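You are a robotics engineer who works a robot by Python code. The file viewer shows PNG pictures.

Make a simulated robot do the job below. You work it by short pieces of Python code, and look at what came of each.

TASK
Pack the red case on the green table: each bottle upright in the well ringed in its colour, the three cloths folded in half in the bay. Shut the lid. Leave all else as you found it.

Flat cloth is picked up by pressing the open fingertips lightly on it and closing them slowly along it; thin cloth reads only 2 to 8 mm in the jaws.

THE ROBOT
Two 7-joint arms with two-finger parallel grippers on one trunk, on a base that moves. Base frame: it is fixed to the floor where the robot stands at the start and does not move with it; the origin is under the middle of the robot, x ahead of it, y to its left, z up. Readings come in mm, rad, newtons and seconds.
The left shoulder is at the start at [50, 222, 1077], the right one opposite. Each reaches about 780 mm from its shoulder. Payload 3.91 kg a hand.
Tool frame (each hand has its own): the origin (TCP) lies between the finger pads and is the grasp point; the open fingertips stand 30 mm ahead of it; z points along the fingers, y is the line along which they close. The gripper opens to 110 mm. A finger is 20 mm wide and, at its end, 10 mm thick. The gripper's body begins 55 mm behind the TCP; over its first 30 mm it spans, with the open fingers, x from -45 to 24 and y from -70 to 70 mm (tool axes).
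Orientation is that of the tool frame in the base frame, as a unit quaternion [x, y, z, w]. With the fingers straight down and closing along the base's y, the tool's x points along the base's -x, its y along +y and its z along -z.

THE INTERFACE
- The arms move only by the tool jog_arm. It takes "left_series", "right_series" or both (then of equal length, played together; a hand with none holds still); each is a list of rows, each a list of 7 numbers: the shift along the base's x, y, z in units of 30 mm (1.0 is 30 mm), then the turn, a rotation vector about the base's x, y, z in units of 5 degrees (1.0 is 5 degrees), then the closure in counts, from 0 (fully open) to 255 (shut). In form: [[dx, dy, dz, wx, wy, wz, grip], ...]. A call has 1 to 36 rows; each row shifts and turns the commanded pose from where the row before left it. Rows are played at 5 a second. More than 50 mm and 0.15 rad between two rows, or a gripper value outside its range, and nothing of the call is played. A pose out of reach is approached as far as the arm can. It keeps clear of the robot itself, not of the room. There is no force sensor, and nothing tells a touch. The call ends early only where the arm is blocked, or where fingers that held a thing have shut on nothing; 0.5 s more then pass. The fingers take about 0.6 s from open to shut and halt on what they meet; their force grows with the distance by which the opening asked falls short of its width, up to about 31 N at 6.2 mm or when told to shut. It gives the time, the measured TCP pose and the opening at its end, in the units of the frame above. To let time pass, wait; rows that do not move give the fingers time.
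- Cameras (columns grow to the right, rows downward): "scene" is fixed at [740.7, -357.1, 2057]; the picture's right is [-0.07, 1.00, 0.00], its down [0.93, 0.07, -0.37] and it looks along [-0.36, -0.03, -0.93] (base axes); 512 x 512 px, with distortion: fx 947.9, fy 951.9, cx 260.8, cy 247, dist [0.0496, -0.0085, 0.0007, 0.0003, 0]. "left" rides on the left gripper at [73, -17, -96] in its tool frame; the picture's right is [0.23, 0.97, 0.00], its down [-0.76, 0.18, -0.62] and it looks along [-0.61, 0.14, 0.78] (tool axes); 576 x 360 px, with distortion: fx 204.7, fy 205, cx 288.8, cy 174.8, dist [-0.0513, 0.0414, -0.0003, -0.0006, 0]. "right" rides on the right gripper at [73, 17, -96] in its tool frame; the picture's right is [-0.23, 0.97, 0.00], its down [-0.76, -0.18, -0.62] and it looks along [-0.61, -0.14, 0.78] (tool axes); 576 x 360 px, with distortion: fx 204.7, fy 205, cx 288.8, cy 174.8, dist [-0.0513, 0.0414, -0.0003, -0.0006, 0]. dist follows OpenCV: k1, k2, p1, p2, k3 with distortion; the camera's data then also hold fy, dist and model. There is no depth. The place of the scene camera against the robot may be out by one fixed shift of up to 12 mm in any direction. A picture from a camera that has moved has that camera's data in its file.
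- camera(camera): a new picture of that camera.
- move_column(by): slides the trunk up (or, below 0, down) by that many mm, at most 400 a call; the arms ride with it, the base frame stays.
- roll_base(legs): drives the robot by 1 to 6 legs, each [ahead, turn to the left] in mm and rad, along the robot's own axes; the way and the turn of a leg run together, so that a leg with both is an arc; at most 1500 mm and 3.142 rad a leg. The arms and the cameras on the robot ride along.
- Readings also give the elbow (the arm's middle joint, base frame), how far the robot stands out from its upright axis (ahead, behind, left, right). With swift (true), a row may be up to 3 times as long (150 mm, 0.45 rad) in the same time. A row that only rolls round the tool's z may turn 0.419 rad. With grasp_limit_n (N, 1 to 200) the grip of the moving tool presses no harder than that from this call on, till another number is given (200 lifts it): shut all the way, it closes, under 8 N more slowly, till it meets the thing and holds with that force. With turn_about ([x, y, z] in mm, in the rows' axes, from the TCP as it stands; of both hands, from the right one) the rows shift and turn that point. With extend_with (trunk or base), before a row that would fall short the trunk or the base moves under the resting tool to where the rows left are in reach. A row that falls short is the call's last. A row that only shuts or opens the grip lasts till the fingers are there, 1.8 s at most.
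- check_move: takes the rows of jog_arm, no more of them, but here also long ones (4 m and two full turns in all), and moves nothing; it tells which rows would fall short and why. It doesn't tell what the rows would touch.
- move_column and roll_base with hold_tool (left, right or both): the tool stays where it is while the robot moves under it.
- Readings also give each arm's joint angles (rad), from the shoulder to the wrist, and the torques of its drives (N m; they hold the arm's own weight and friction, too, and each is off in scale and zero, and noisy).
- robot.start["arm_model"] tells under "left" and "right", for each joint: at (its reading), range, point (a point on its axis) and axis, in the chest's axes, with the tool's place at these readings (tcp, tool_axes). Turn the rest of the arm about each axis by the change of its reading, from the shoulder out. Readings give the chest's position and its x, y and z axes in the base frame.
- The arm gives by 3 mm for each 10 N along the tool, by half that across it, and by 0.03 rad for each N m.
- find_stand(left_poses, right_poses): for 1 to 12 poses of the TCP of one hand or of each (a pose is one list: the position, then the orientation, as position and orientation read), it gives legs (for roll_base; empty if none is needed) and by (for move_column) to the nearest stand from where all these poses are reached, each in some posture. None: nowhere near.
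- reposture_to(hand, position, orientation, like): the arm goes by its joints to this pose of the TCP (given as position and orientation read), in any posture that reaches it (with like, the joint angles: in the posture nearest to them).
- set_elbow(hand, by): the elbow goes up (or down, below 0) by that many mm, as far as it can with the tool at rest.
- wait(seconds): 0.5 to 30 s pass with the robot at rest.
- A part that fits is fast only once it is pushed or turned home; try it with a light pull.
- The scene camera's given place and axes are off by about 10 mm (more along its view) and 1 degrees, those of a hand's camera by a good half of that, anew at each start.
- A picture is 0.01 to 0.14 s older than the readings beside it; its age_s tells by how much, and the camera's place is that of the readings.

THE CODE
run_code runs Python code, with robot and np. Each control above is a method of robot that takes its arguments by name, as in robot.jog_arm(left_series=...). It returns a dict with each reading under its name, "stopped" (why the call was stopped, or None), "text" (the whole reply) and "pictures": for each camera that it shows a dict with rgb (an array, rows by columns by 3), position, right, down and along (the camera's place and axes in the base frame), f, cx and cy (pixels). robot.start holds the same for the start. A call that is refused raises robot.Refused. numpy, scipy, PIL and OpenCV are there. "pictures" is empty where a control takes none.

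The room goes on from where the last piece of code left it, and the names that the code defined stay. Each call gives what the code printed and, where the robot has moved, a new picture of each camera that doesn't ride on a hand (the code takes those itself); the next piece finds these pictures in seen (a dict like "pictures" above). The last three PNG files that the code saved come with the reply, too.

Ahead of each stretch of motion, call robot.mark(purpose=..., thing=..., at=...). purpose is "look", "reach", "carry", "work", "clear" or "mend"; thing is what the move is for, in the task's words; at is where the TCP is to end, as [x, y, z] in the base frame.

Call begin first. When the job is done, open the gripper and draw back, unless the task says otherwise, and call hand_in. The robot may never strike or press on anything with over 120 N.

Request:
begin()

```text
The code runs in /workdir/runs/start0.
t: 0.0
left_position: [402.8, -30.8, 1131.8]
left_orientation: [-0.003, 1.0, 0.0, 0.003]
left_gripper_width: 110.0
left_joint angles: [2.278, 0.075, -1.717, 1.253, -0.88, 1.712, -1.962]
left_joint torques: [11.44, 3.02, 4.17, -3.42, 0.05, -0.03, -0.06]
left_elbow: [279.0, 225.0, 1268.0]
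right_position: [281.3, -370.6, 1154.0]
right_orientation: [0.0, 1.0, 0.001, 0.0]
right_gripper_width: 110.0
right_joint angles: [0.271, 2.211, 0.227, 1.855, -0.798, 1.829, -2.768]
right_joint torques: [3.4, 8.05, 4.33, -3.51, -0.14, -0.02, -0.04]
right_elbow: [20.0, -458.0, 1257.0]
trunk travel left (down, up): [-319.0, 164.0]
robot x, y, heading: [-0.1, -2.4, 0.004]
stands out: [450.0, 290.0, 290.0, 530.0]
chest position: [0.0, 0.0, 1076.8]
chest axes: [[1.0, 0.0, 0.0], [0.0, 1.0, 0.0], [0.0, 0.0, 1.0]]
at 0 s; pictures: scene
```

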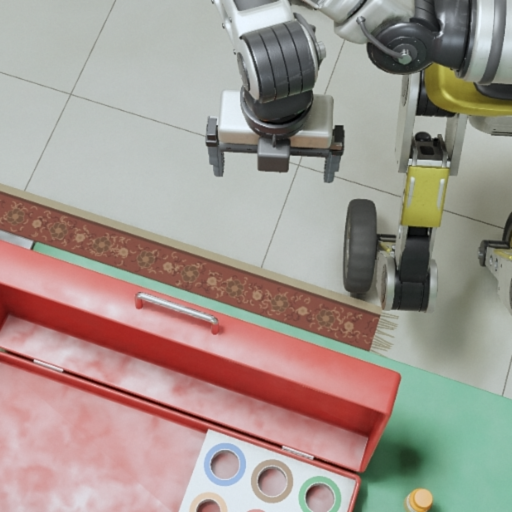

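```python
import numpy as np, cv2, json
from PIL import Image
print({k:(v if k not in('pictures','text') else None) for k,v in robot.start.items()})
for c in ['scene','left','right']:
    r=robot.camera(camera=c)
    p=r['pictures'][c]
    print(c,{k:v for k,v in p.items() if k!='rgb'})
    im=Image.fromarray(p['rgb']); im=im.resize((im.width*2,im.height*2),Image.LANCZOS); im.save(f'{c}.png')
print(r['text'])
```

```text
{'stopped': None, 'text': None, 't': 0.0, 'left_position': [402.8, -30.8, 1131.8], 'left_orientation': [-0.003, 1.0, 0.0, 0.003], 'left_gripper_width': 110.0, 'left_joint angles': [2.278, 0.075, -1.717, 1.253, -0.88, 1.712, -1.962], 'left_joint torques': [11.44, 3.02, 4.17, -3.42, 0.05, -0.03, -0.06], 'left_elbow': [279.0, 225.0, 1268.0], 'right_position': [281.3, -370.6, 1154.0], 'right_orientation': [0.0, 1.0, 0.001, 0.0], 'right_gripper_width': 110.0, 'right_joint angles': [0.271, 2.211, 0.227, 1.855, -0.798, 1.829, -2.768], 'right_joint torques': [3.4, 8.05, 4.33, -3.51, -0.14, -0.02, -0.04], 'right_elbow': [20.0, -458.0, 1257.0], 'trunk travel left (down, up)': [-319.0, 164.0], 'robot x, y, heading': [-0.1, -2.4, 0.004], 'stands out': [450.0, 290.0, 290.0, 530.0], 'chest position': [0.0, 0.0, 1076.8], 'chest axes': [[1.0, 0.0, 0.0], [0.0, 1.0, 0.0], [0.0, 0.0, 1.0]], 'pictures': None, 'arm_model': {'left': {'at': [2.27678, 0.07522, -1.71688, 1.2535, -0.88034, 1.71164, -1.96088], 'range': [[-1.15192, 2.96706], [-0.40143, 2.56563], [-2.56563, 2.56563], [0.03491, 2.51327], [-2.86234, 2.86234], [-2.00713, 2.00713], [-3.00197, 3.00197]], 'point': [[50.0, 157.8, 0.0], [50.0, 222.2, 0.0], [117.7, 228.9, 57.8], [278.8, 224.9, 191.3], [327.3, 148.2, 217.1], [401.8, -30.8, 245.0], [402.1, -30.8, 190.0]], 'axis': [[0.0, -1.0, 0.0], [-0.6488, 0.0, 0.7609], [-0.7588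, -0.0751, -0.647], [0.6336, 0.1451, -0.7599], [-0.3801, 0.9139, -0.1424], [0.923, 0.3847, 0.005], [-0.0054, 0.0, 1.0]], 'slides': [False, False, False, False, False, False, False], 'tcp': [402.8, -30.8, 55.0], 'tool_axes': [[-1.0, -0.0047, -0.0054], [-0.0047, 1.0, 0.0], [0.0054, 0.0, -1.0]]}, 'right': {'at': [0.27053, 2.21151, 0.22724, 1.85494, -0.79744, 1.82893, -2.76722], 'range': [[-1.15192, 2.96706], [-0.40143, 2.56563], [-2.56563, 2.56563], [0.03491, 2.51327], [-2.86234, 2.86234], [-2.00713, 2.00713], [-3.00197, 3.00197]], 'point': [[50.0, -157.8, 0.0], [50.0, -222.2, 0.0], [35.7, -293.8, 51.4], [20.3, -458.1, 180.1], [105.1, -440.1, 217.2], [281.3, -370.8, 267.2], [281.3, -370.8, 212.2]], 'axis': [[0.0, -1.0, 0.0], [-0.9636, 0.0, -0.2673], [-0.1598, -0.8017, 0.576], [-0.4259, 0.5824, 0.6924], [0.8996, 0.354, 0.2556], [-0.3664, 0.9305, 0.0008], [0.0001, 0.0009, -1.0]], 'slides': [False, False, False, False, False, False, False], 'tcp': [281.3, -370.6, 77.2], 'tool_axes': [[-1.0, -0.0007, -0.0001], [-0.0007, 1.0, 0.0009], [0.0001, 0.0009, -1.0]]}}}
scene {'position': array([ 740.7, -357.1, 2057. ]), 'right': array([-0.0716,  0.9974,  0.    ]), 'down': array([ 0.9283,  0.0667, -0.3658]), 'along': array([-0.3649, -0.0262, -0.9307]), 'f': 947.9, 'cx': 260.8, 'cy': 247.0, 'fy': 951.9, 'dist': array([ 0.0496, -0.0085,  0.0007,  0.0003,  0.    ]), 'model': 'radial', 'age_s': 0.054}
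left {'position': array([ 329.4,  -48.2, 1226.2]), 'right': array([-0.2326,  0.9726, -0.0011]), 'down': array([0.7569, 0.1818, 0.6278]), 'along': array([ 0.6108,  0.1452, -0.7783]), 'f': 204.7, 'cx': 288.8, 'cy': 174.8, 'fy': 205.0, 'dist': array([-0.0513,  0.0414, -0.0003, -0.0006,  0.    ]), 'model': 'radial', 'age_s': 0.025}
right {'position': array([ 209.1, -354.1, 1248.9]), 'right': array([0.2258, 0.9742, 0.0014]), 'down': array([ 0.7615, -0.1774,  0.6234]), 'along': array([ 0.6076, -0.1397, -0.782 ]), 'f': 204.7, 'cx': 288.8, 'cy': 174.8, 'fy': 205.0, 'dist': array([-0.0513,  0.0414, -0.0003, -0.0006,  0.    ]), 'model': 'radial', 'age_s': 0.027}
taken
at 0 s; pictures: scene.png, left.png, right.png
```

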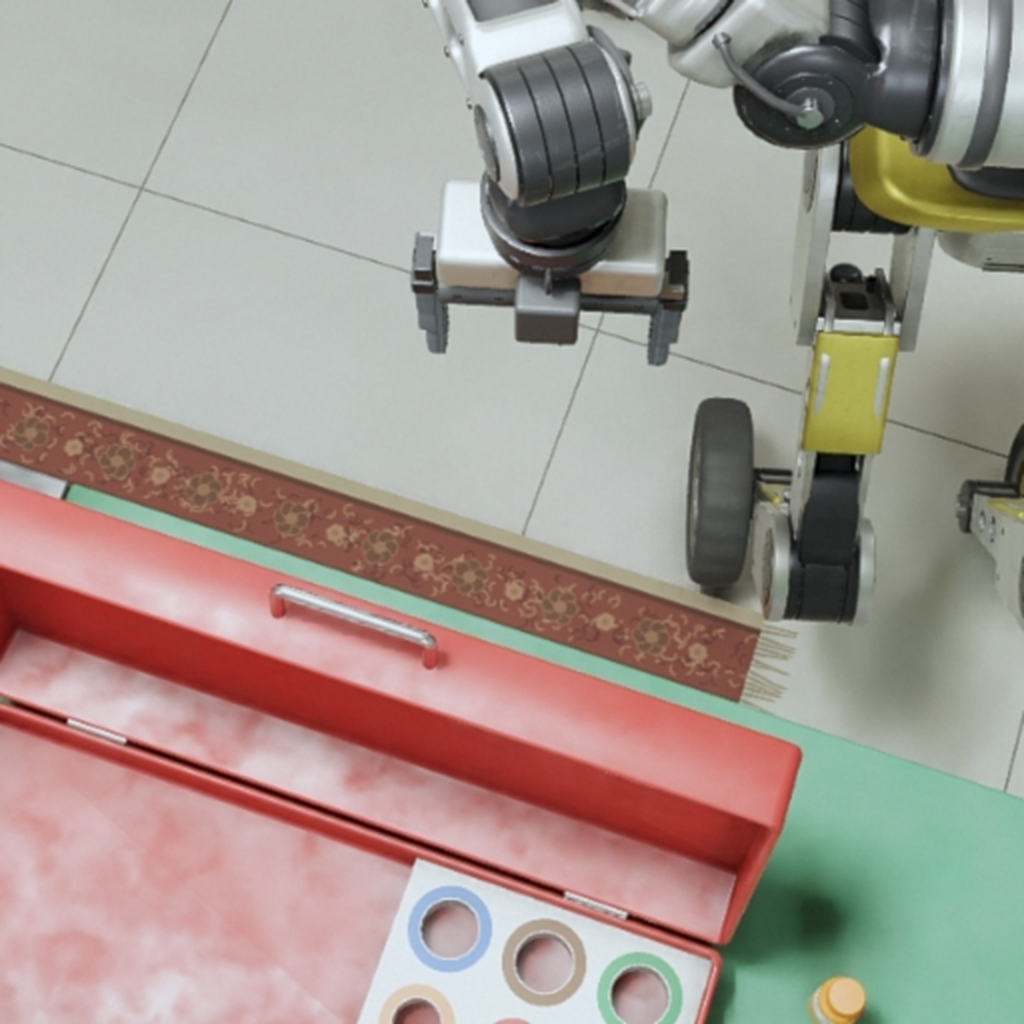

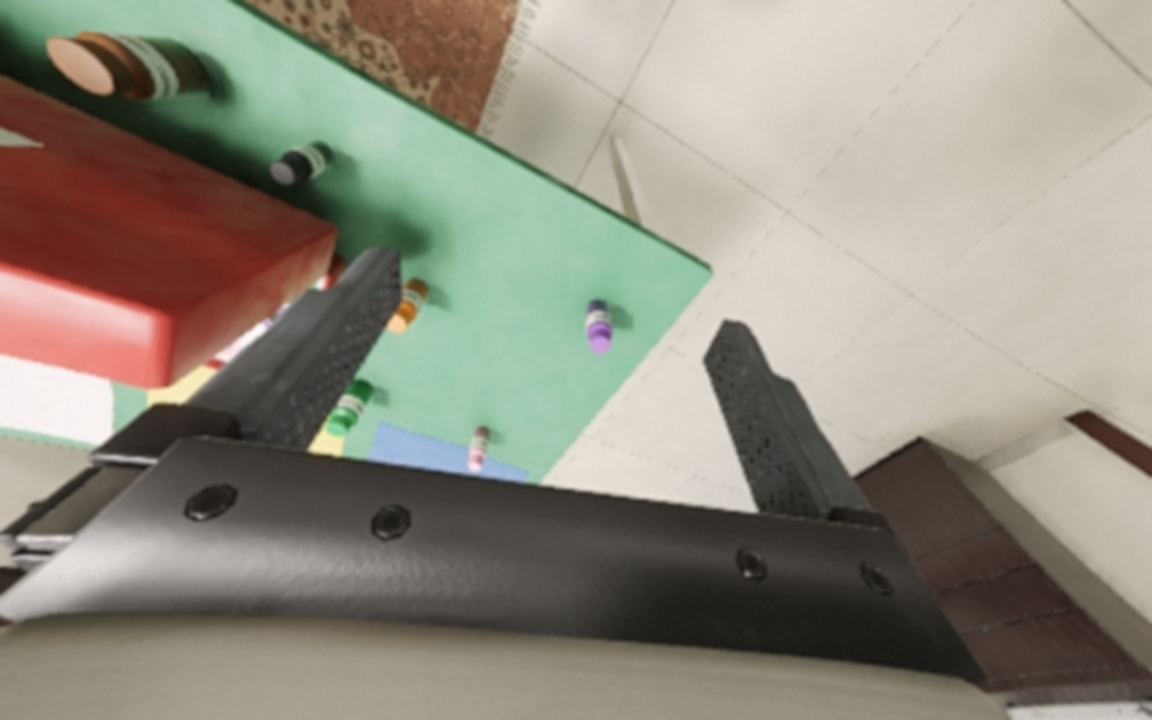

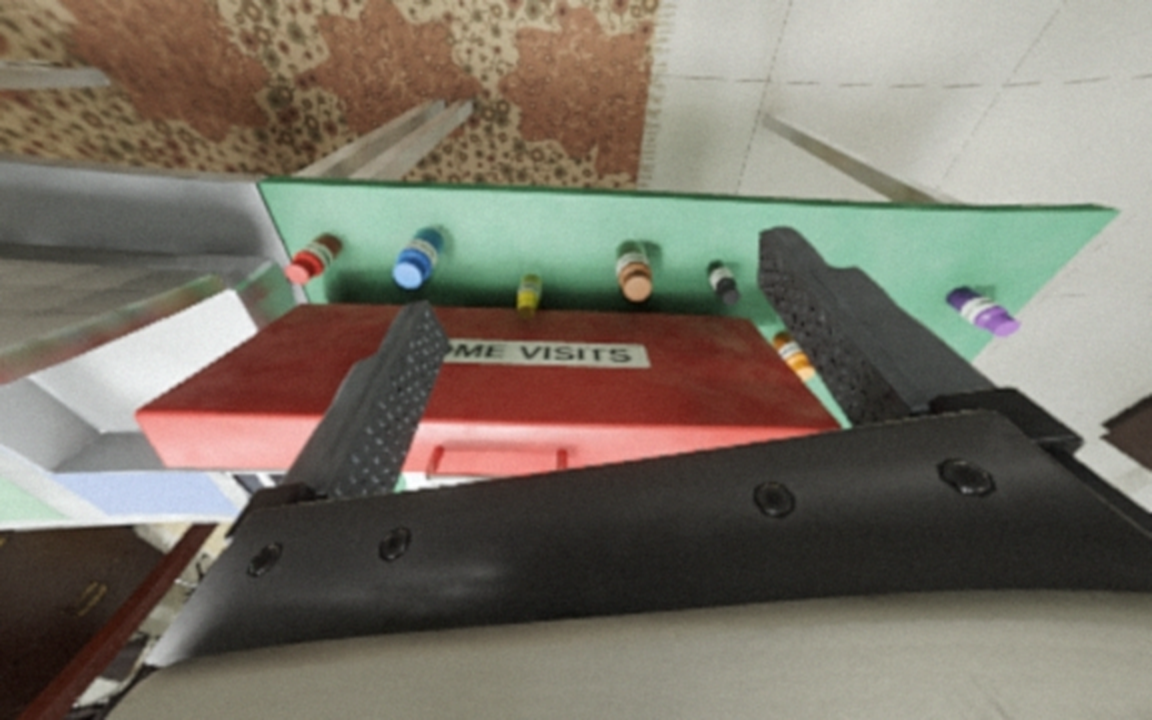

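```python
from scipy.spatial.transform import Rotation as Rot
def cam(c):
    return robot.camera(camera=c)['pictures'][c]
def K(p): return np.array([[p['f'],0,p['cx']],[0,p['fy'],p['cy']],[0,0,1.]])
def Rm(p): return np.array([p['right'],p['down'],p['along']])
def ray(p,u,v):
    x=cv2.undistortPointsIter(np.array([[[u,v]]],float),K(p),np.array(p['dist']),None,None,(3,50,1e-9))[0,0]
    d=Rm(p).T@np.array([x[0],x[1],1.]); return d/np.linalg.norm(d)
def hit(p,u,v,z):
    d=ray(p,u,v); o=np.array(p['position']); return o+d*(z-o[2])/d[2]
def proj(p,P):
    P=np.atleast_2d(np.array(P,float)); X=(P-np.array(p['position']))@Rm(p).T
    z=X[:,2]; x=X[:,0]/z; y=X[:,1]/z; k1,k2,p1,p2,k3=p['dist']; r2=x*x+y*y
    f=1+k1*r2+k2*r2*r2+k3*r2**3
    xd=x*f+2*p1*x*y+p2*(r2+2*x*x); yd=y*f+p1*(r2+2*y*y)+2*p2*x*y
    uv=np.stack([p['f']*xd+p['cx'],p['fy']*yd+p['cy']],1); uv[z<=0]=-1e4
    return uv
def tri(obs):
    A=np.zeros((3,3));b=np.zeros(3)
    for p,u,v in obs:
        d=ray(p,u,v);M=np.eye(3)-np.outer(d,d);A+=M;b+=M@np.array(p['position'])
    P=np.linalg.solve(A,b)
    return P,[float(np.linalg.norm(np.cross(P-p['position'],ray(p,u,v)))) for p,u,v in obs]
def save(p,name,s=2,box=None,rot=False):
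    a=p['rgb'] if isinstance(p,dict) else p
    im=Image.fromarray(a)
    if box: im=im.crop(box)
    im=im.resize((int(im.width*s),int(im.height*s)),Image.BICUBIC)
    if rot: im=im.rotate(180)
    im.save(name)
def ortho(p,z,xr,yr,s=1.0,grid=100):
    # top view: up = +x, left = +y
    xs=np.arange(xr[1],xr[0],-1/s); ys=np.arange(yr[1],yr[0],-1/s)
    X,Y=np.meshgrid(xs,ys,indexing='ij')
    uv=proj(p,np.stack([X.ravel(),Y.ravel(),np.full(X.size,z)],1)).astype(np.float32)
    im=cv2.remap(p['rgb'],uv[:,0].reshape(X.shape),uv[:,1].reshape(X.shape),cv2.INTER_CUBIC)
    im=np.ascontiguousarray(im)
    if grid:
        for x in range(int(np.ceil(xr[0]/grid)*grid),int(xr[1]),grid):
            r=int(round((xr[1]-x)*s)); im[r:r+1,::3]=(255,255,0); cv2.putText(im,str(x),(2,r-2),0,0.4,(0,0,255),1)
        for y in range(int(np.ceil(yr[0]/grid)*grid),int(yr[1]),grid):
            c=int(round((yr[1]-y)*s)); im[::3,c:c+1]=(255,255,0); cv2.putText(im,str(y),(c+2,12),0,0.4,(0,0,255),1)
    return im
S0,L0,R0=cam('scene'),cam('left'),cam('right')
np.set_printoptions(precision=1,suppress=True)
print('table corner',tri([(L0,355.5,134),(R0,558.5,105.5)]))
print('purple cap',tri([(L0,300,171),(R0,504,163)]))
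print('black cap',tri([(L0,141,87),(R0,365,148)]))
print('brown cap',tri([(L0,40,33),(R0,318.5,144)]))
print('orange cap',tri([(L0,198.5,162),(R0,402,186),(S0,423,498)]))
print('lid corner top',tri([(L0,82,158),(S0,399,374)]))
print('table corner R',tri([(R0,129,90),(S0,35,242)]))
print('lid handle',tri([(R0,219,224),(S0,139,295)]),tri([(R0,281,225),(S0,217,320)]))
```

```text
table corner (array([491.3, 140.7, 829.4]), [5.861977617698683, 5.861977617698619])
purple cap (array([560.8,  32.7, 901.2]), [7.319922019804189, 7.319922019804004])
black cap (array([ 465.8, -251. ,  888.9]), [8.444974964983324, 8.444974964983246])
brown cap (array([ 425.6, -344.4,  901.8]), [7.169894287205288, 7.169894287205268])
orange cap (array([ 589.3, -168.5,  894.1]), [8.617583663242499, 9.475609265793546, 6.054066289964751])
lid corner top (array([ 486.3, -224.6, 1058.5]), [3.2027866036177586, 3.202786603617776])
table corner R (array([ 258.5, -717.6,  792.1]), [2.1206318667974635, 2.1206318667974227])
lid handle (array([ 419.1, -511.2, 1062.8]), [4.294747889206674, 4.294747889206574]) (array([ 440.6, -422.9, 1063.6]), [3.8050764727022006, 3.8050764727022397])
at 0 s; pictures: none, as the robot has not moved
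```

```python
a=ortho(L0,810,(100,1500),(-1300,400),0.7); Image.fromarray(a).save('a.png')
b=ortho(R0,810,(100,1500),(-1300,400),0.7); Image.fromarray(b).save('b.png')
c=ortho(S0,810,(100,1000),(-900,100),1); Image.fromarray(c).save('c.png')
```

```text
at 0 s; pictures: a.png, b.png, c.png
```

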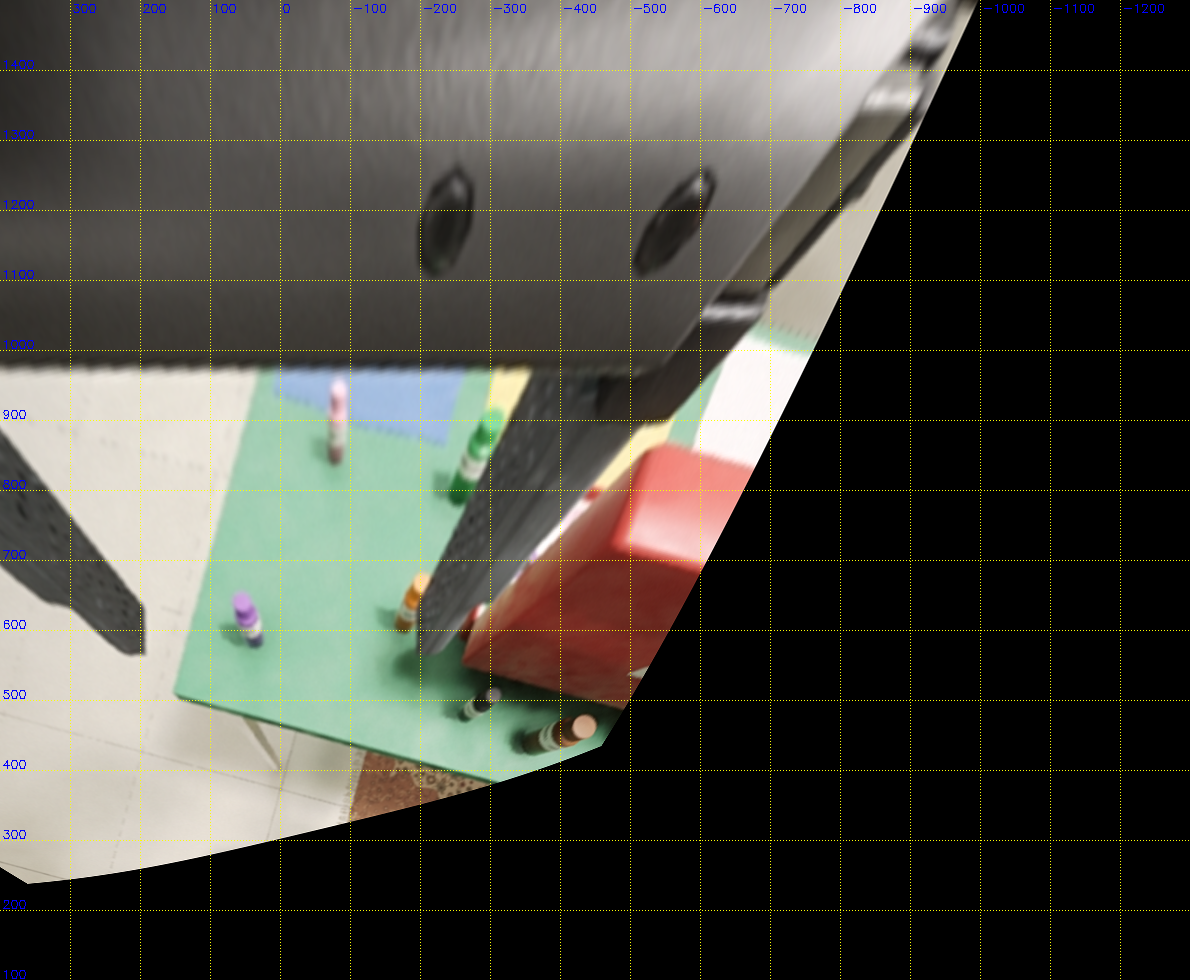

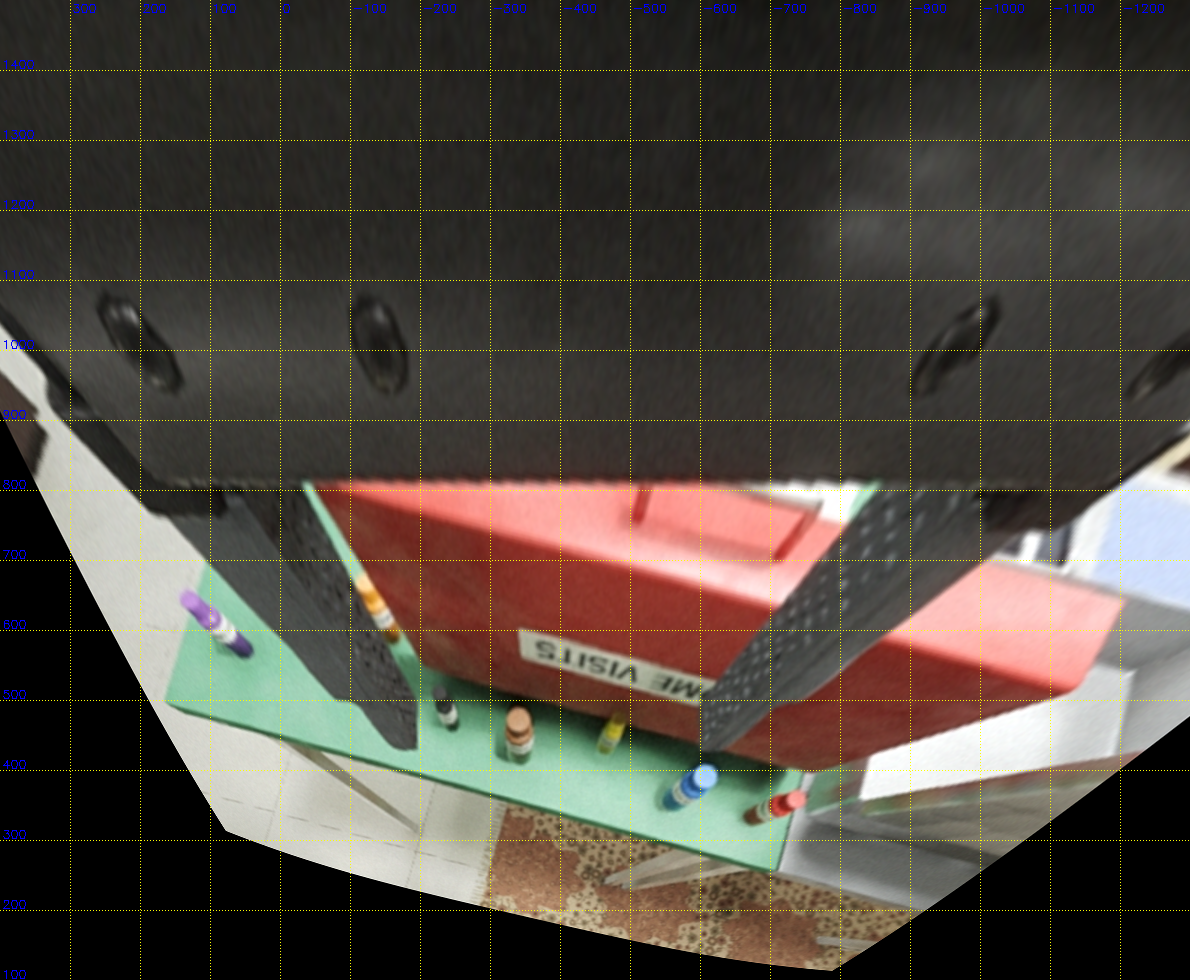

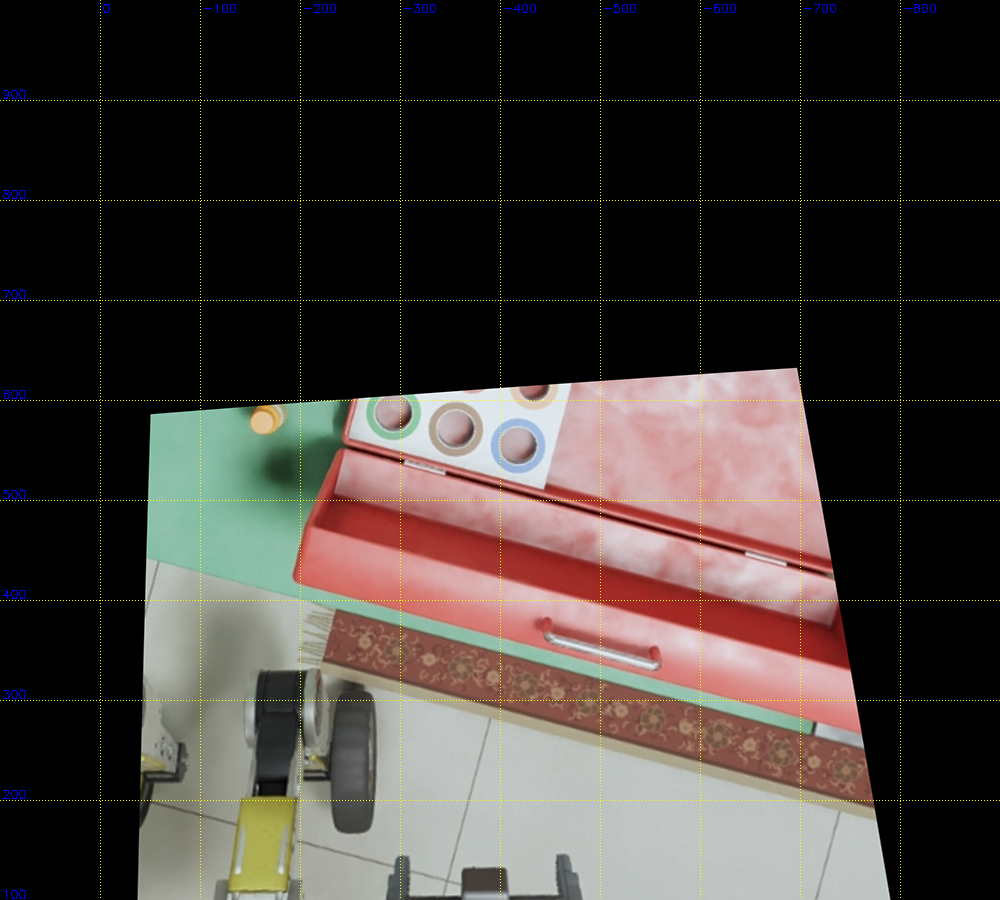

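```python
def zoom(p,name,box,s,step=10):
    a=p['rgb'] if isinstance(p,dict) else p
    x0,y0,x1,y1=box
    M=np.array([[s,0,-x0*s],[0,s,-y0*s]],float)
    im=cv2.warpAffine(a,M,(int((x1-x0)*s),int((y1-y0)*s)),flags=cv2.INTER_CUBIC)
    for x in range(int(np.ceil(x0/step)*step),x1,step):
        c=int(round((x-x0)*s)); im[:6,c]=(255,255,0)
        if x%(2*step)==0: cv2.putText(im,str(x),(c+2,16),0,0.4,(255,255,0),1)
    for y in range(int(np.ceil(y0/step)*step),y1,step):
        c=int(round((y-y0)*s)); im[c,:6]=(255,255,0)
        if y%(2*step)==0: cv2.putText(im,str(y),(8,c+4),0,0.4,(255,255,0),1)
    if name: Image.fromarray(im).save(name)
    return im
zoom(L0,'a.png',(0,0,400,260),4)
zoom(R0,'b.png',(0,60,300,280),5)
zoom(R0,'c.png',(276,60,576,280),5)
```

```text
at 0 s; pictures: a.png, b.png, c.png
```

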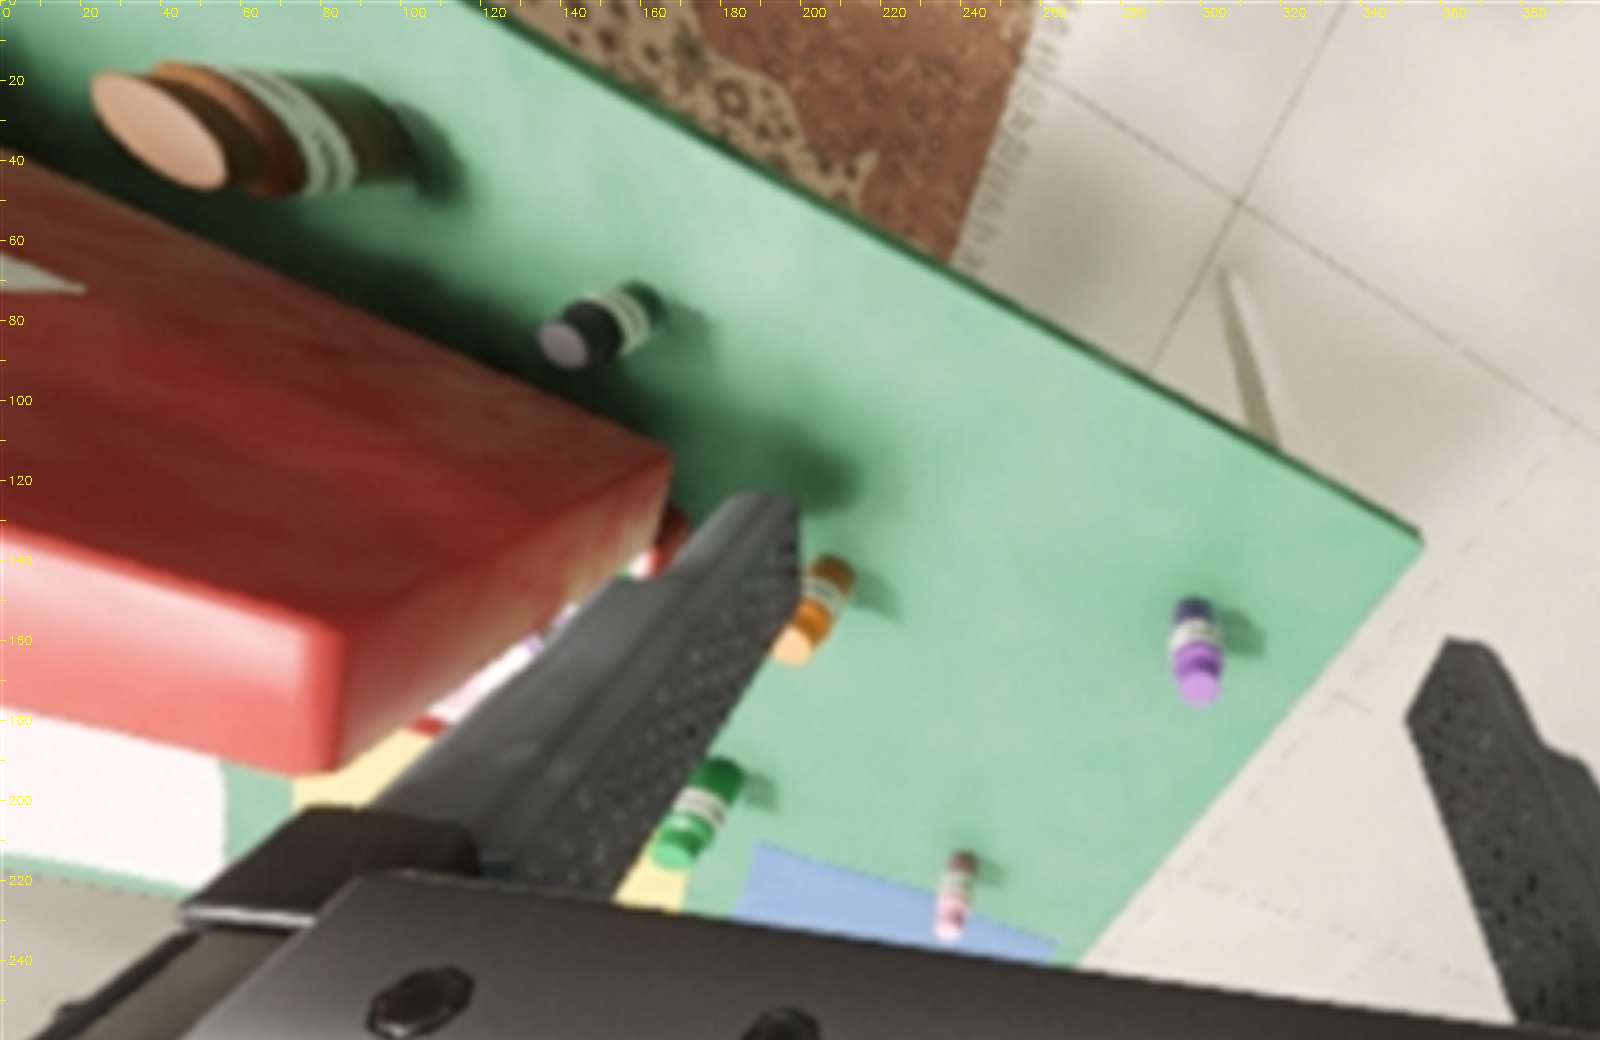

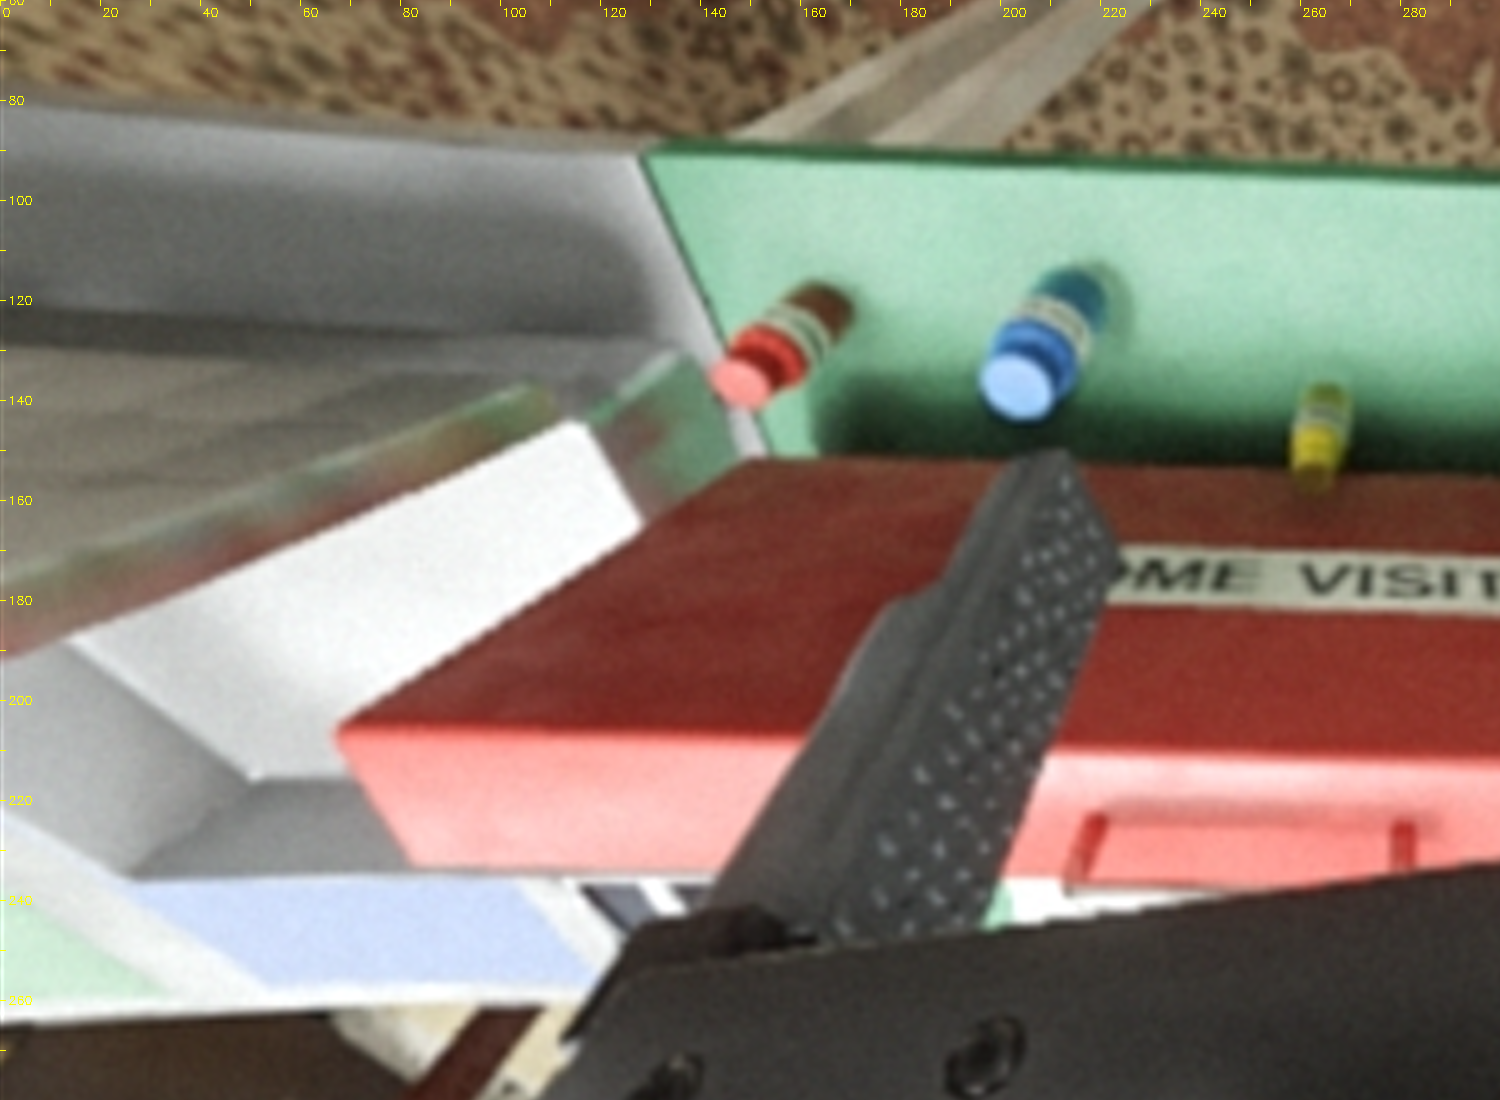

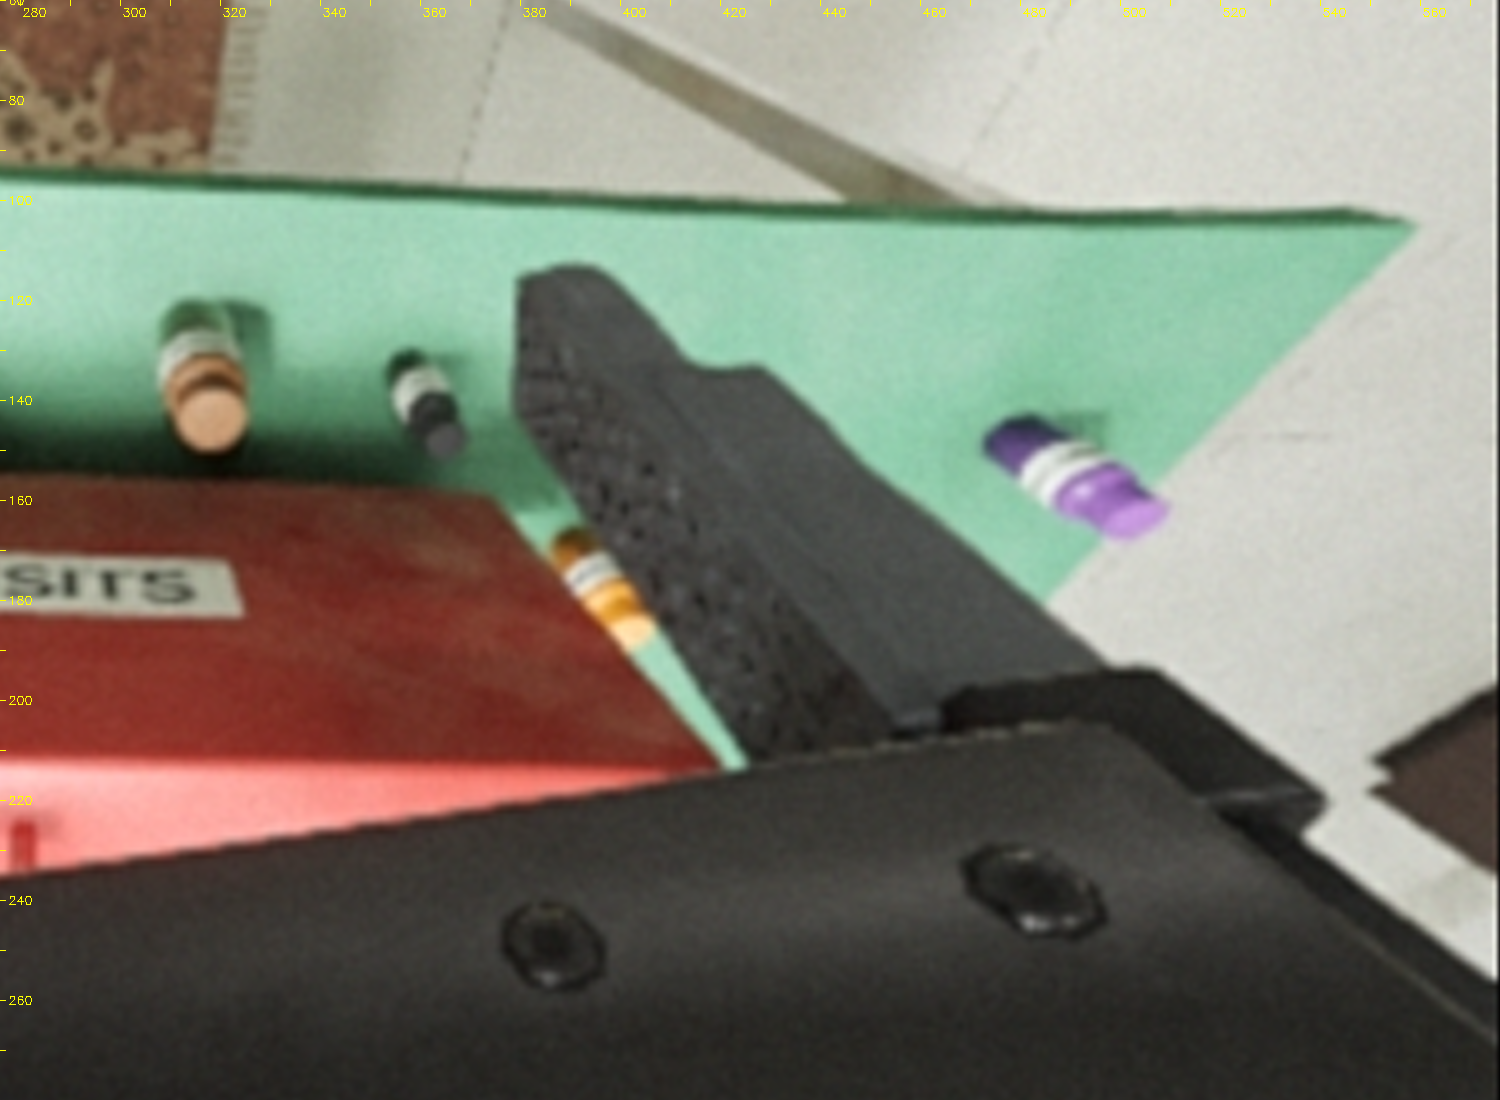

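```python
zoom(S0,'a.png',(0,220,512,512),3)
zoom(R0,'b.png',(150,0,576,110),3.5)
zoom(L0,'c.png',(250,0,576,360),3)
for nm,p,sg in (('L',L0,1),('R',R0,-1)):
    pass
def pose_of(r,h): return np.array(r[h+'_position'],float),Rot.from_quat(r[h+'_orientation'])
r=robot.camera(camera='left')
for h,p in (('left',L0),('right',R0)):
    P,Q=pose_of(r,h)
    print(h,Q.inv().apply(p['position']-P),np.round(Q.inv().apply(Rm(p)),4).tolist())
    for y in(-55,55):
        for x in(-10,10):
            print(y,x,proj(p,P+Q.apply([x,y,30])))
```

```text
Traceback (most recent call last):
  File "code5", line 10, in <module>
    P,Q=pose_of(r,h)
        ~~~~~~~^^^^^
  File "code5", line 7, in pose_of
    def pose_of(r,h): return np.array(r[h+'_position'],float),Rot.from_quat(r[h+'_orientation'])
                                      ~^^^^^^^^^^^^^^^
KeyError: 'left_position'
at 0 s; pictures: a.png, b.png, c.png
```

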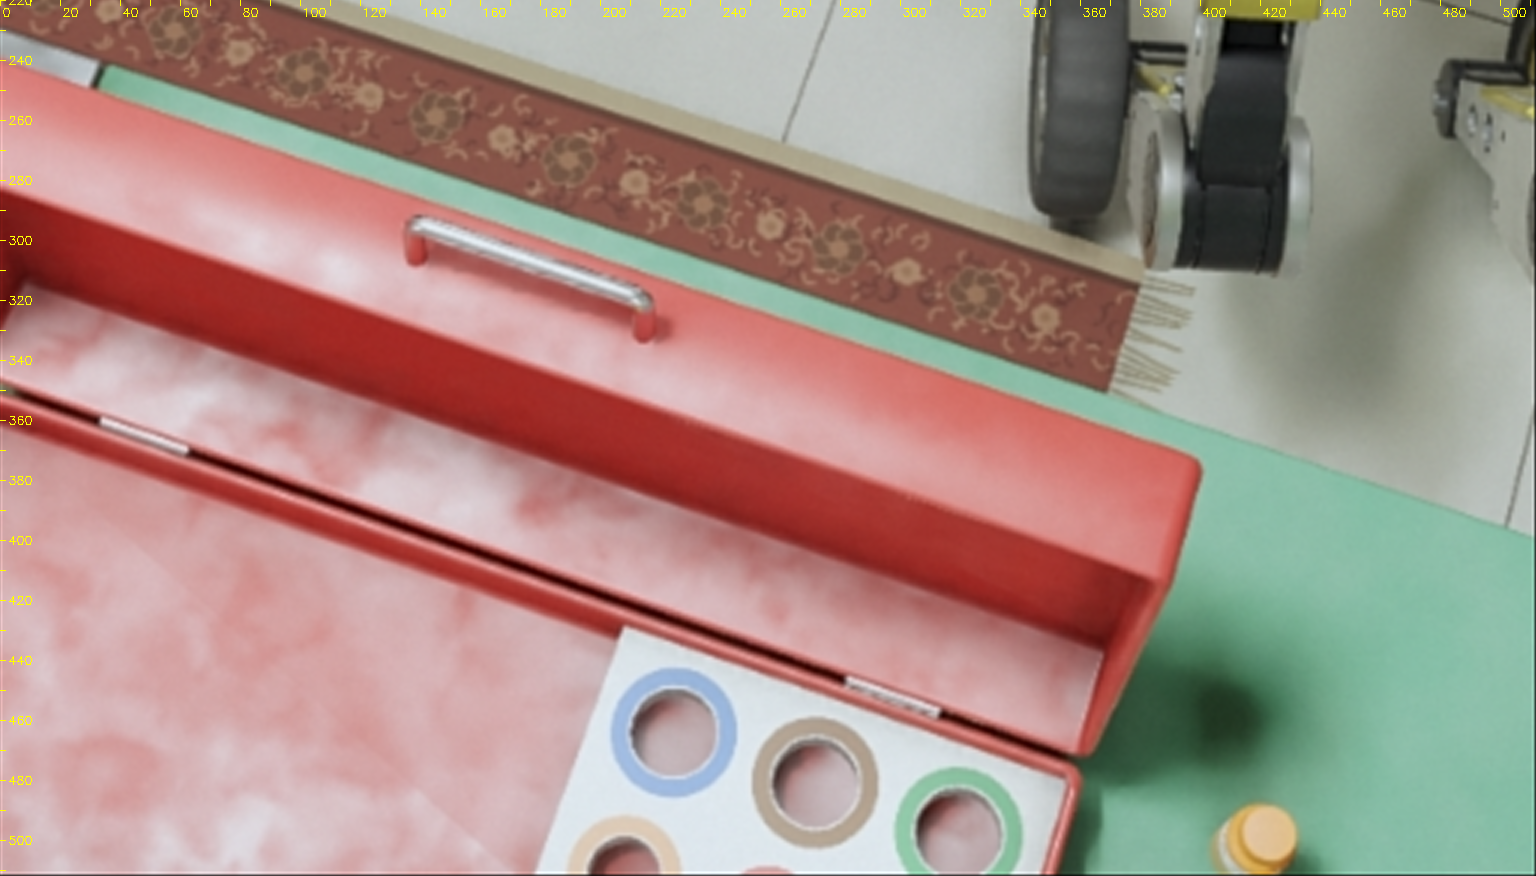

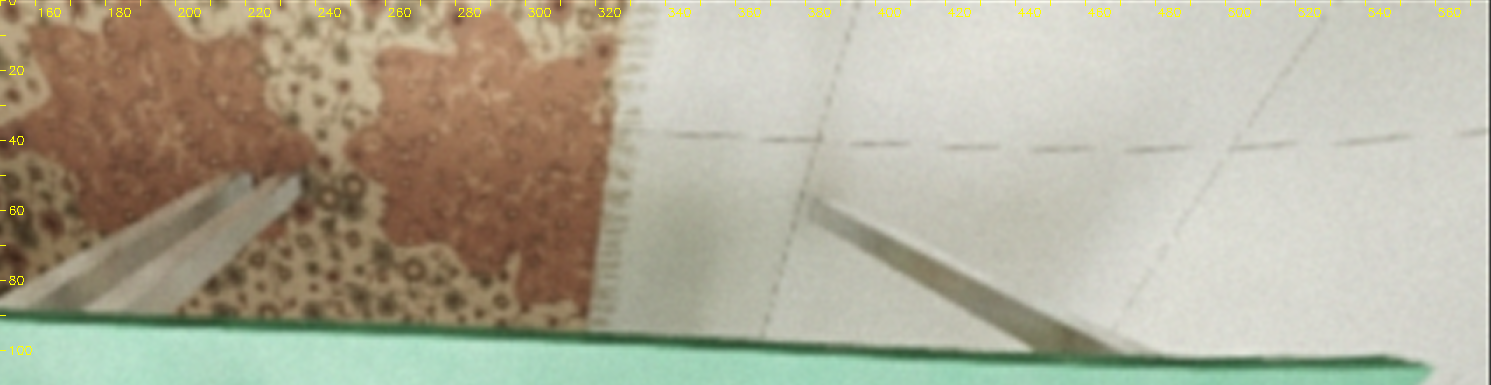

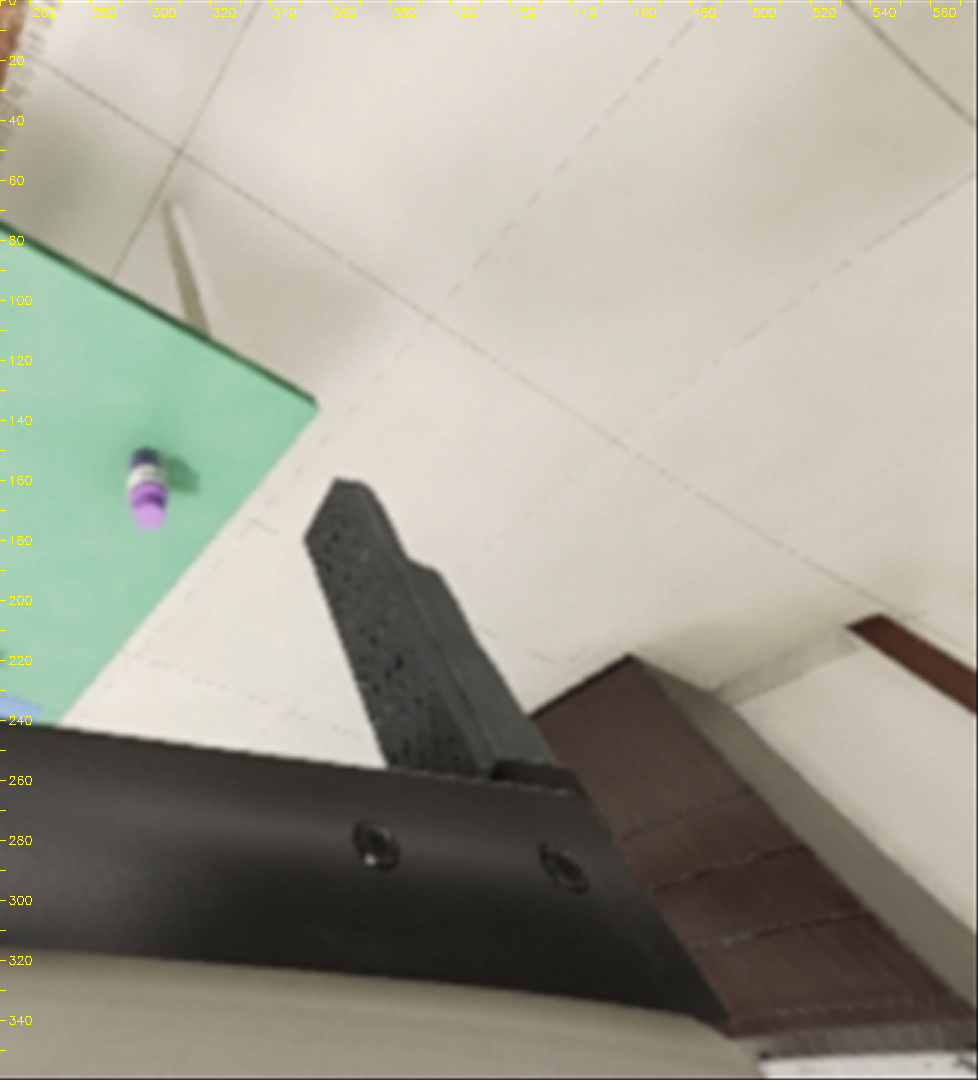

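```python
print(r.keys())
for h,p in (('left',L0),('right',R0)):
    P,Q=pose_of(robot.start,h)
    print(h,Q.inv().apply(p['position']-P),np.round(Q.inv().apply(Rm(p)),4).tolist())
    for y in(-55,55):
        for x in(-10,10):
            print(y,x,proj(p,P+Q.apply([x,y,30])))
print('cabinet corner',hit(L0,460,218,0),hit(L0,488,231,0),hit(L0,427,240,0),hit(L0,533,209,0),hit(L0,543,205,0))
print('tile',hit(L0,310,50.8,0),hit(R0,384.3,40,0),hit(L0,393,105.5,0),hit(R0,503,42.3,0),hit(L0,456,148,0))
print('legs',hit(L0,307,67,0),hit(R0,383,58,0),hit(R0,234,51,0),hit(R0,219,51,0),hit(R0,52,37,0))
Image.fromarray(ortho(L0,0,(-500,3500),(-2000,3000),0.25,500)).save('a.png')
Image.fromarray(ortho(R0,0,(-500,3500),(-3000,2000),0.25,500)).save('b.png')
```

```text
dict_keys(['stopped', 'text', 'taken', 'pictures'])
left [ 72.9 -17.  -94.8] [[0.2268, 0.974, -0.0003], [-0.7617, 0.1772, -0.6232], [-0.607, 0.1415, 0.782]]
-55 -10 [[209.1 144.3]]
-55 10 [[208.9 117.8]]
55 -10 [[354.8 172.4]]
55 10 [[366.4 150.9]]
right [ 72.2  16.7 -94.9] [[-0.2258, 0.9742, 0.0005], [-0.7615, -0.1762, -0.6238], [-0.6076, -0.1413, 0.7817]]
-55 -10 [[222.6 171.3]]
-55 10 [[210.9 149.8]]
55 -10 [[368.7 143.3]]
55 10 [[368.9 116.6]]
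cabinet corner [1423.7 1875.7    0. ] [1528.2 2285.3    0. ] [1811.4 1809.2    0. ] [1166.4 2357.6    0. ] [1106.8 2377.     0. ]
tile [458.4  95.3   0. ] [423.9 105.8   0. ] [614.7 673.7   0. ] [586.2 685.1   0. ] [ 780.2 1272.8    0. ]
legs [536.  101.9   0. ] [507.1 103.9   0. ] [ 295.  -670.9    0. ] [ 276.7 -748.6    0. ] [   61.2 -1525.2     0. ]
at 0 s; pictures: a.png, b.png
```

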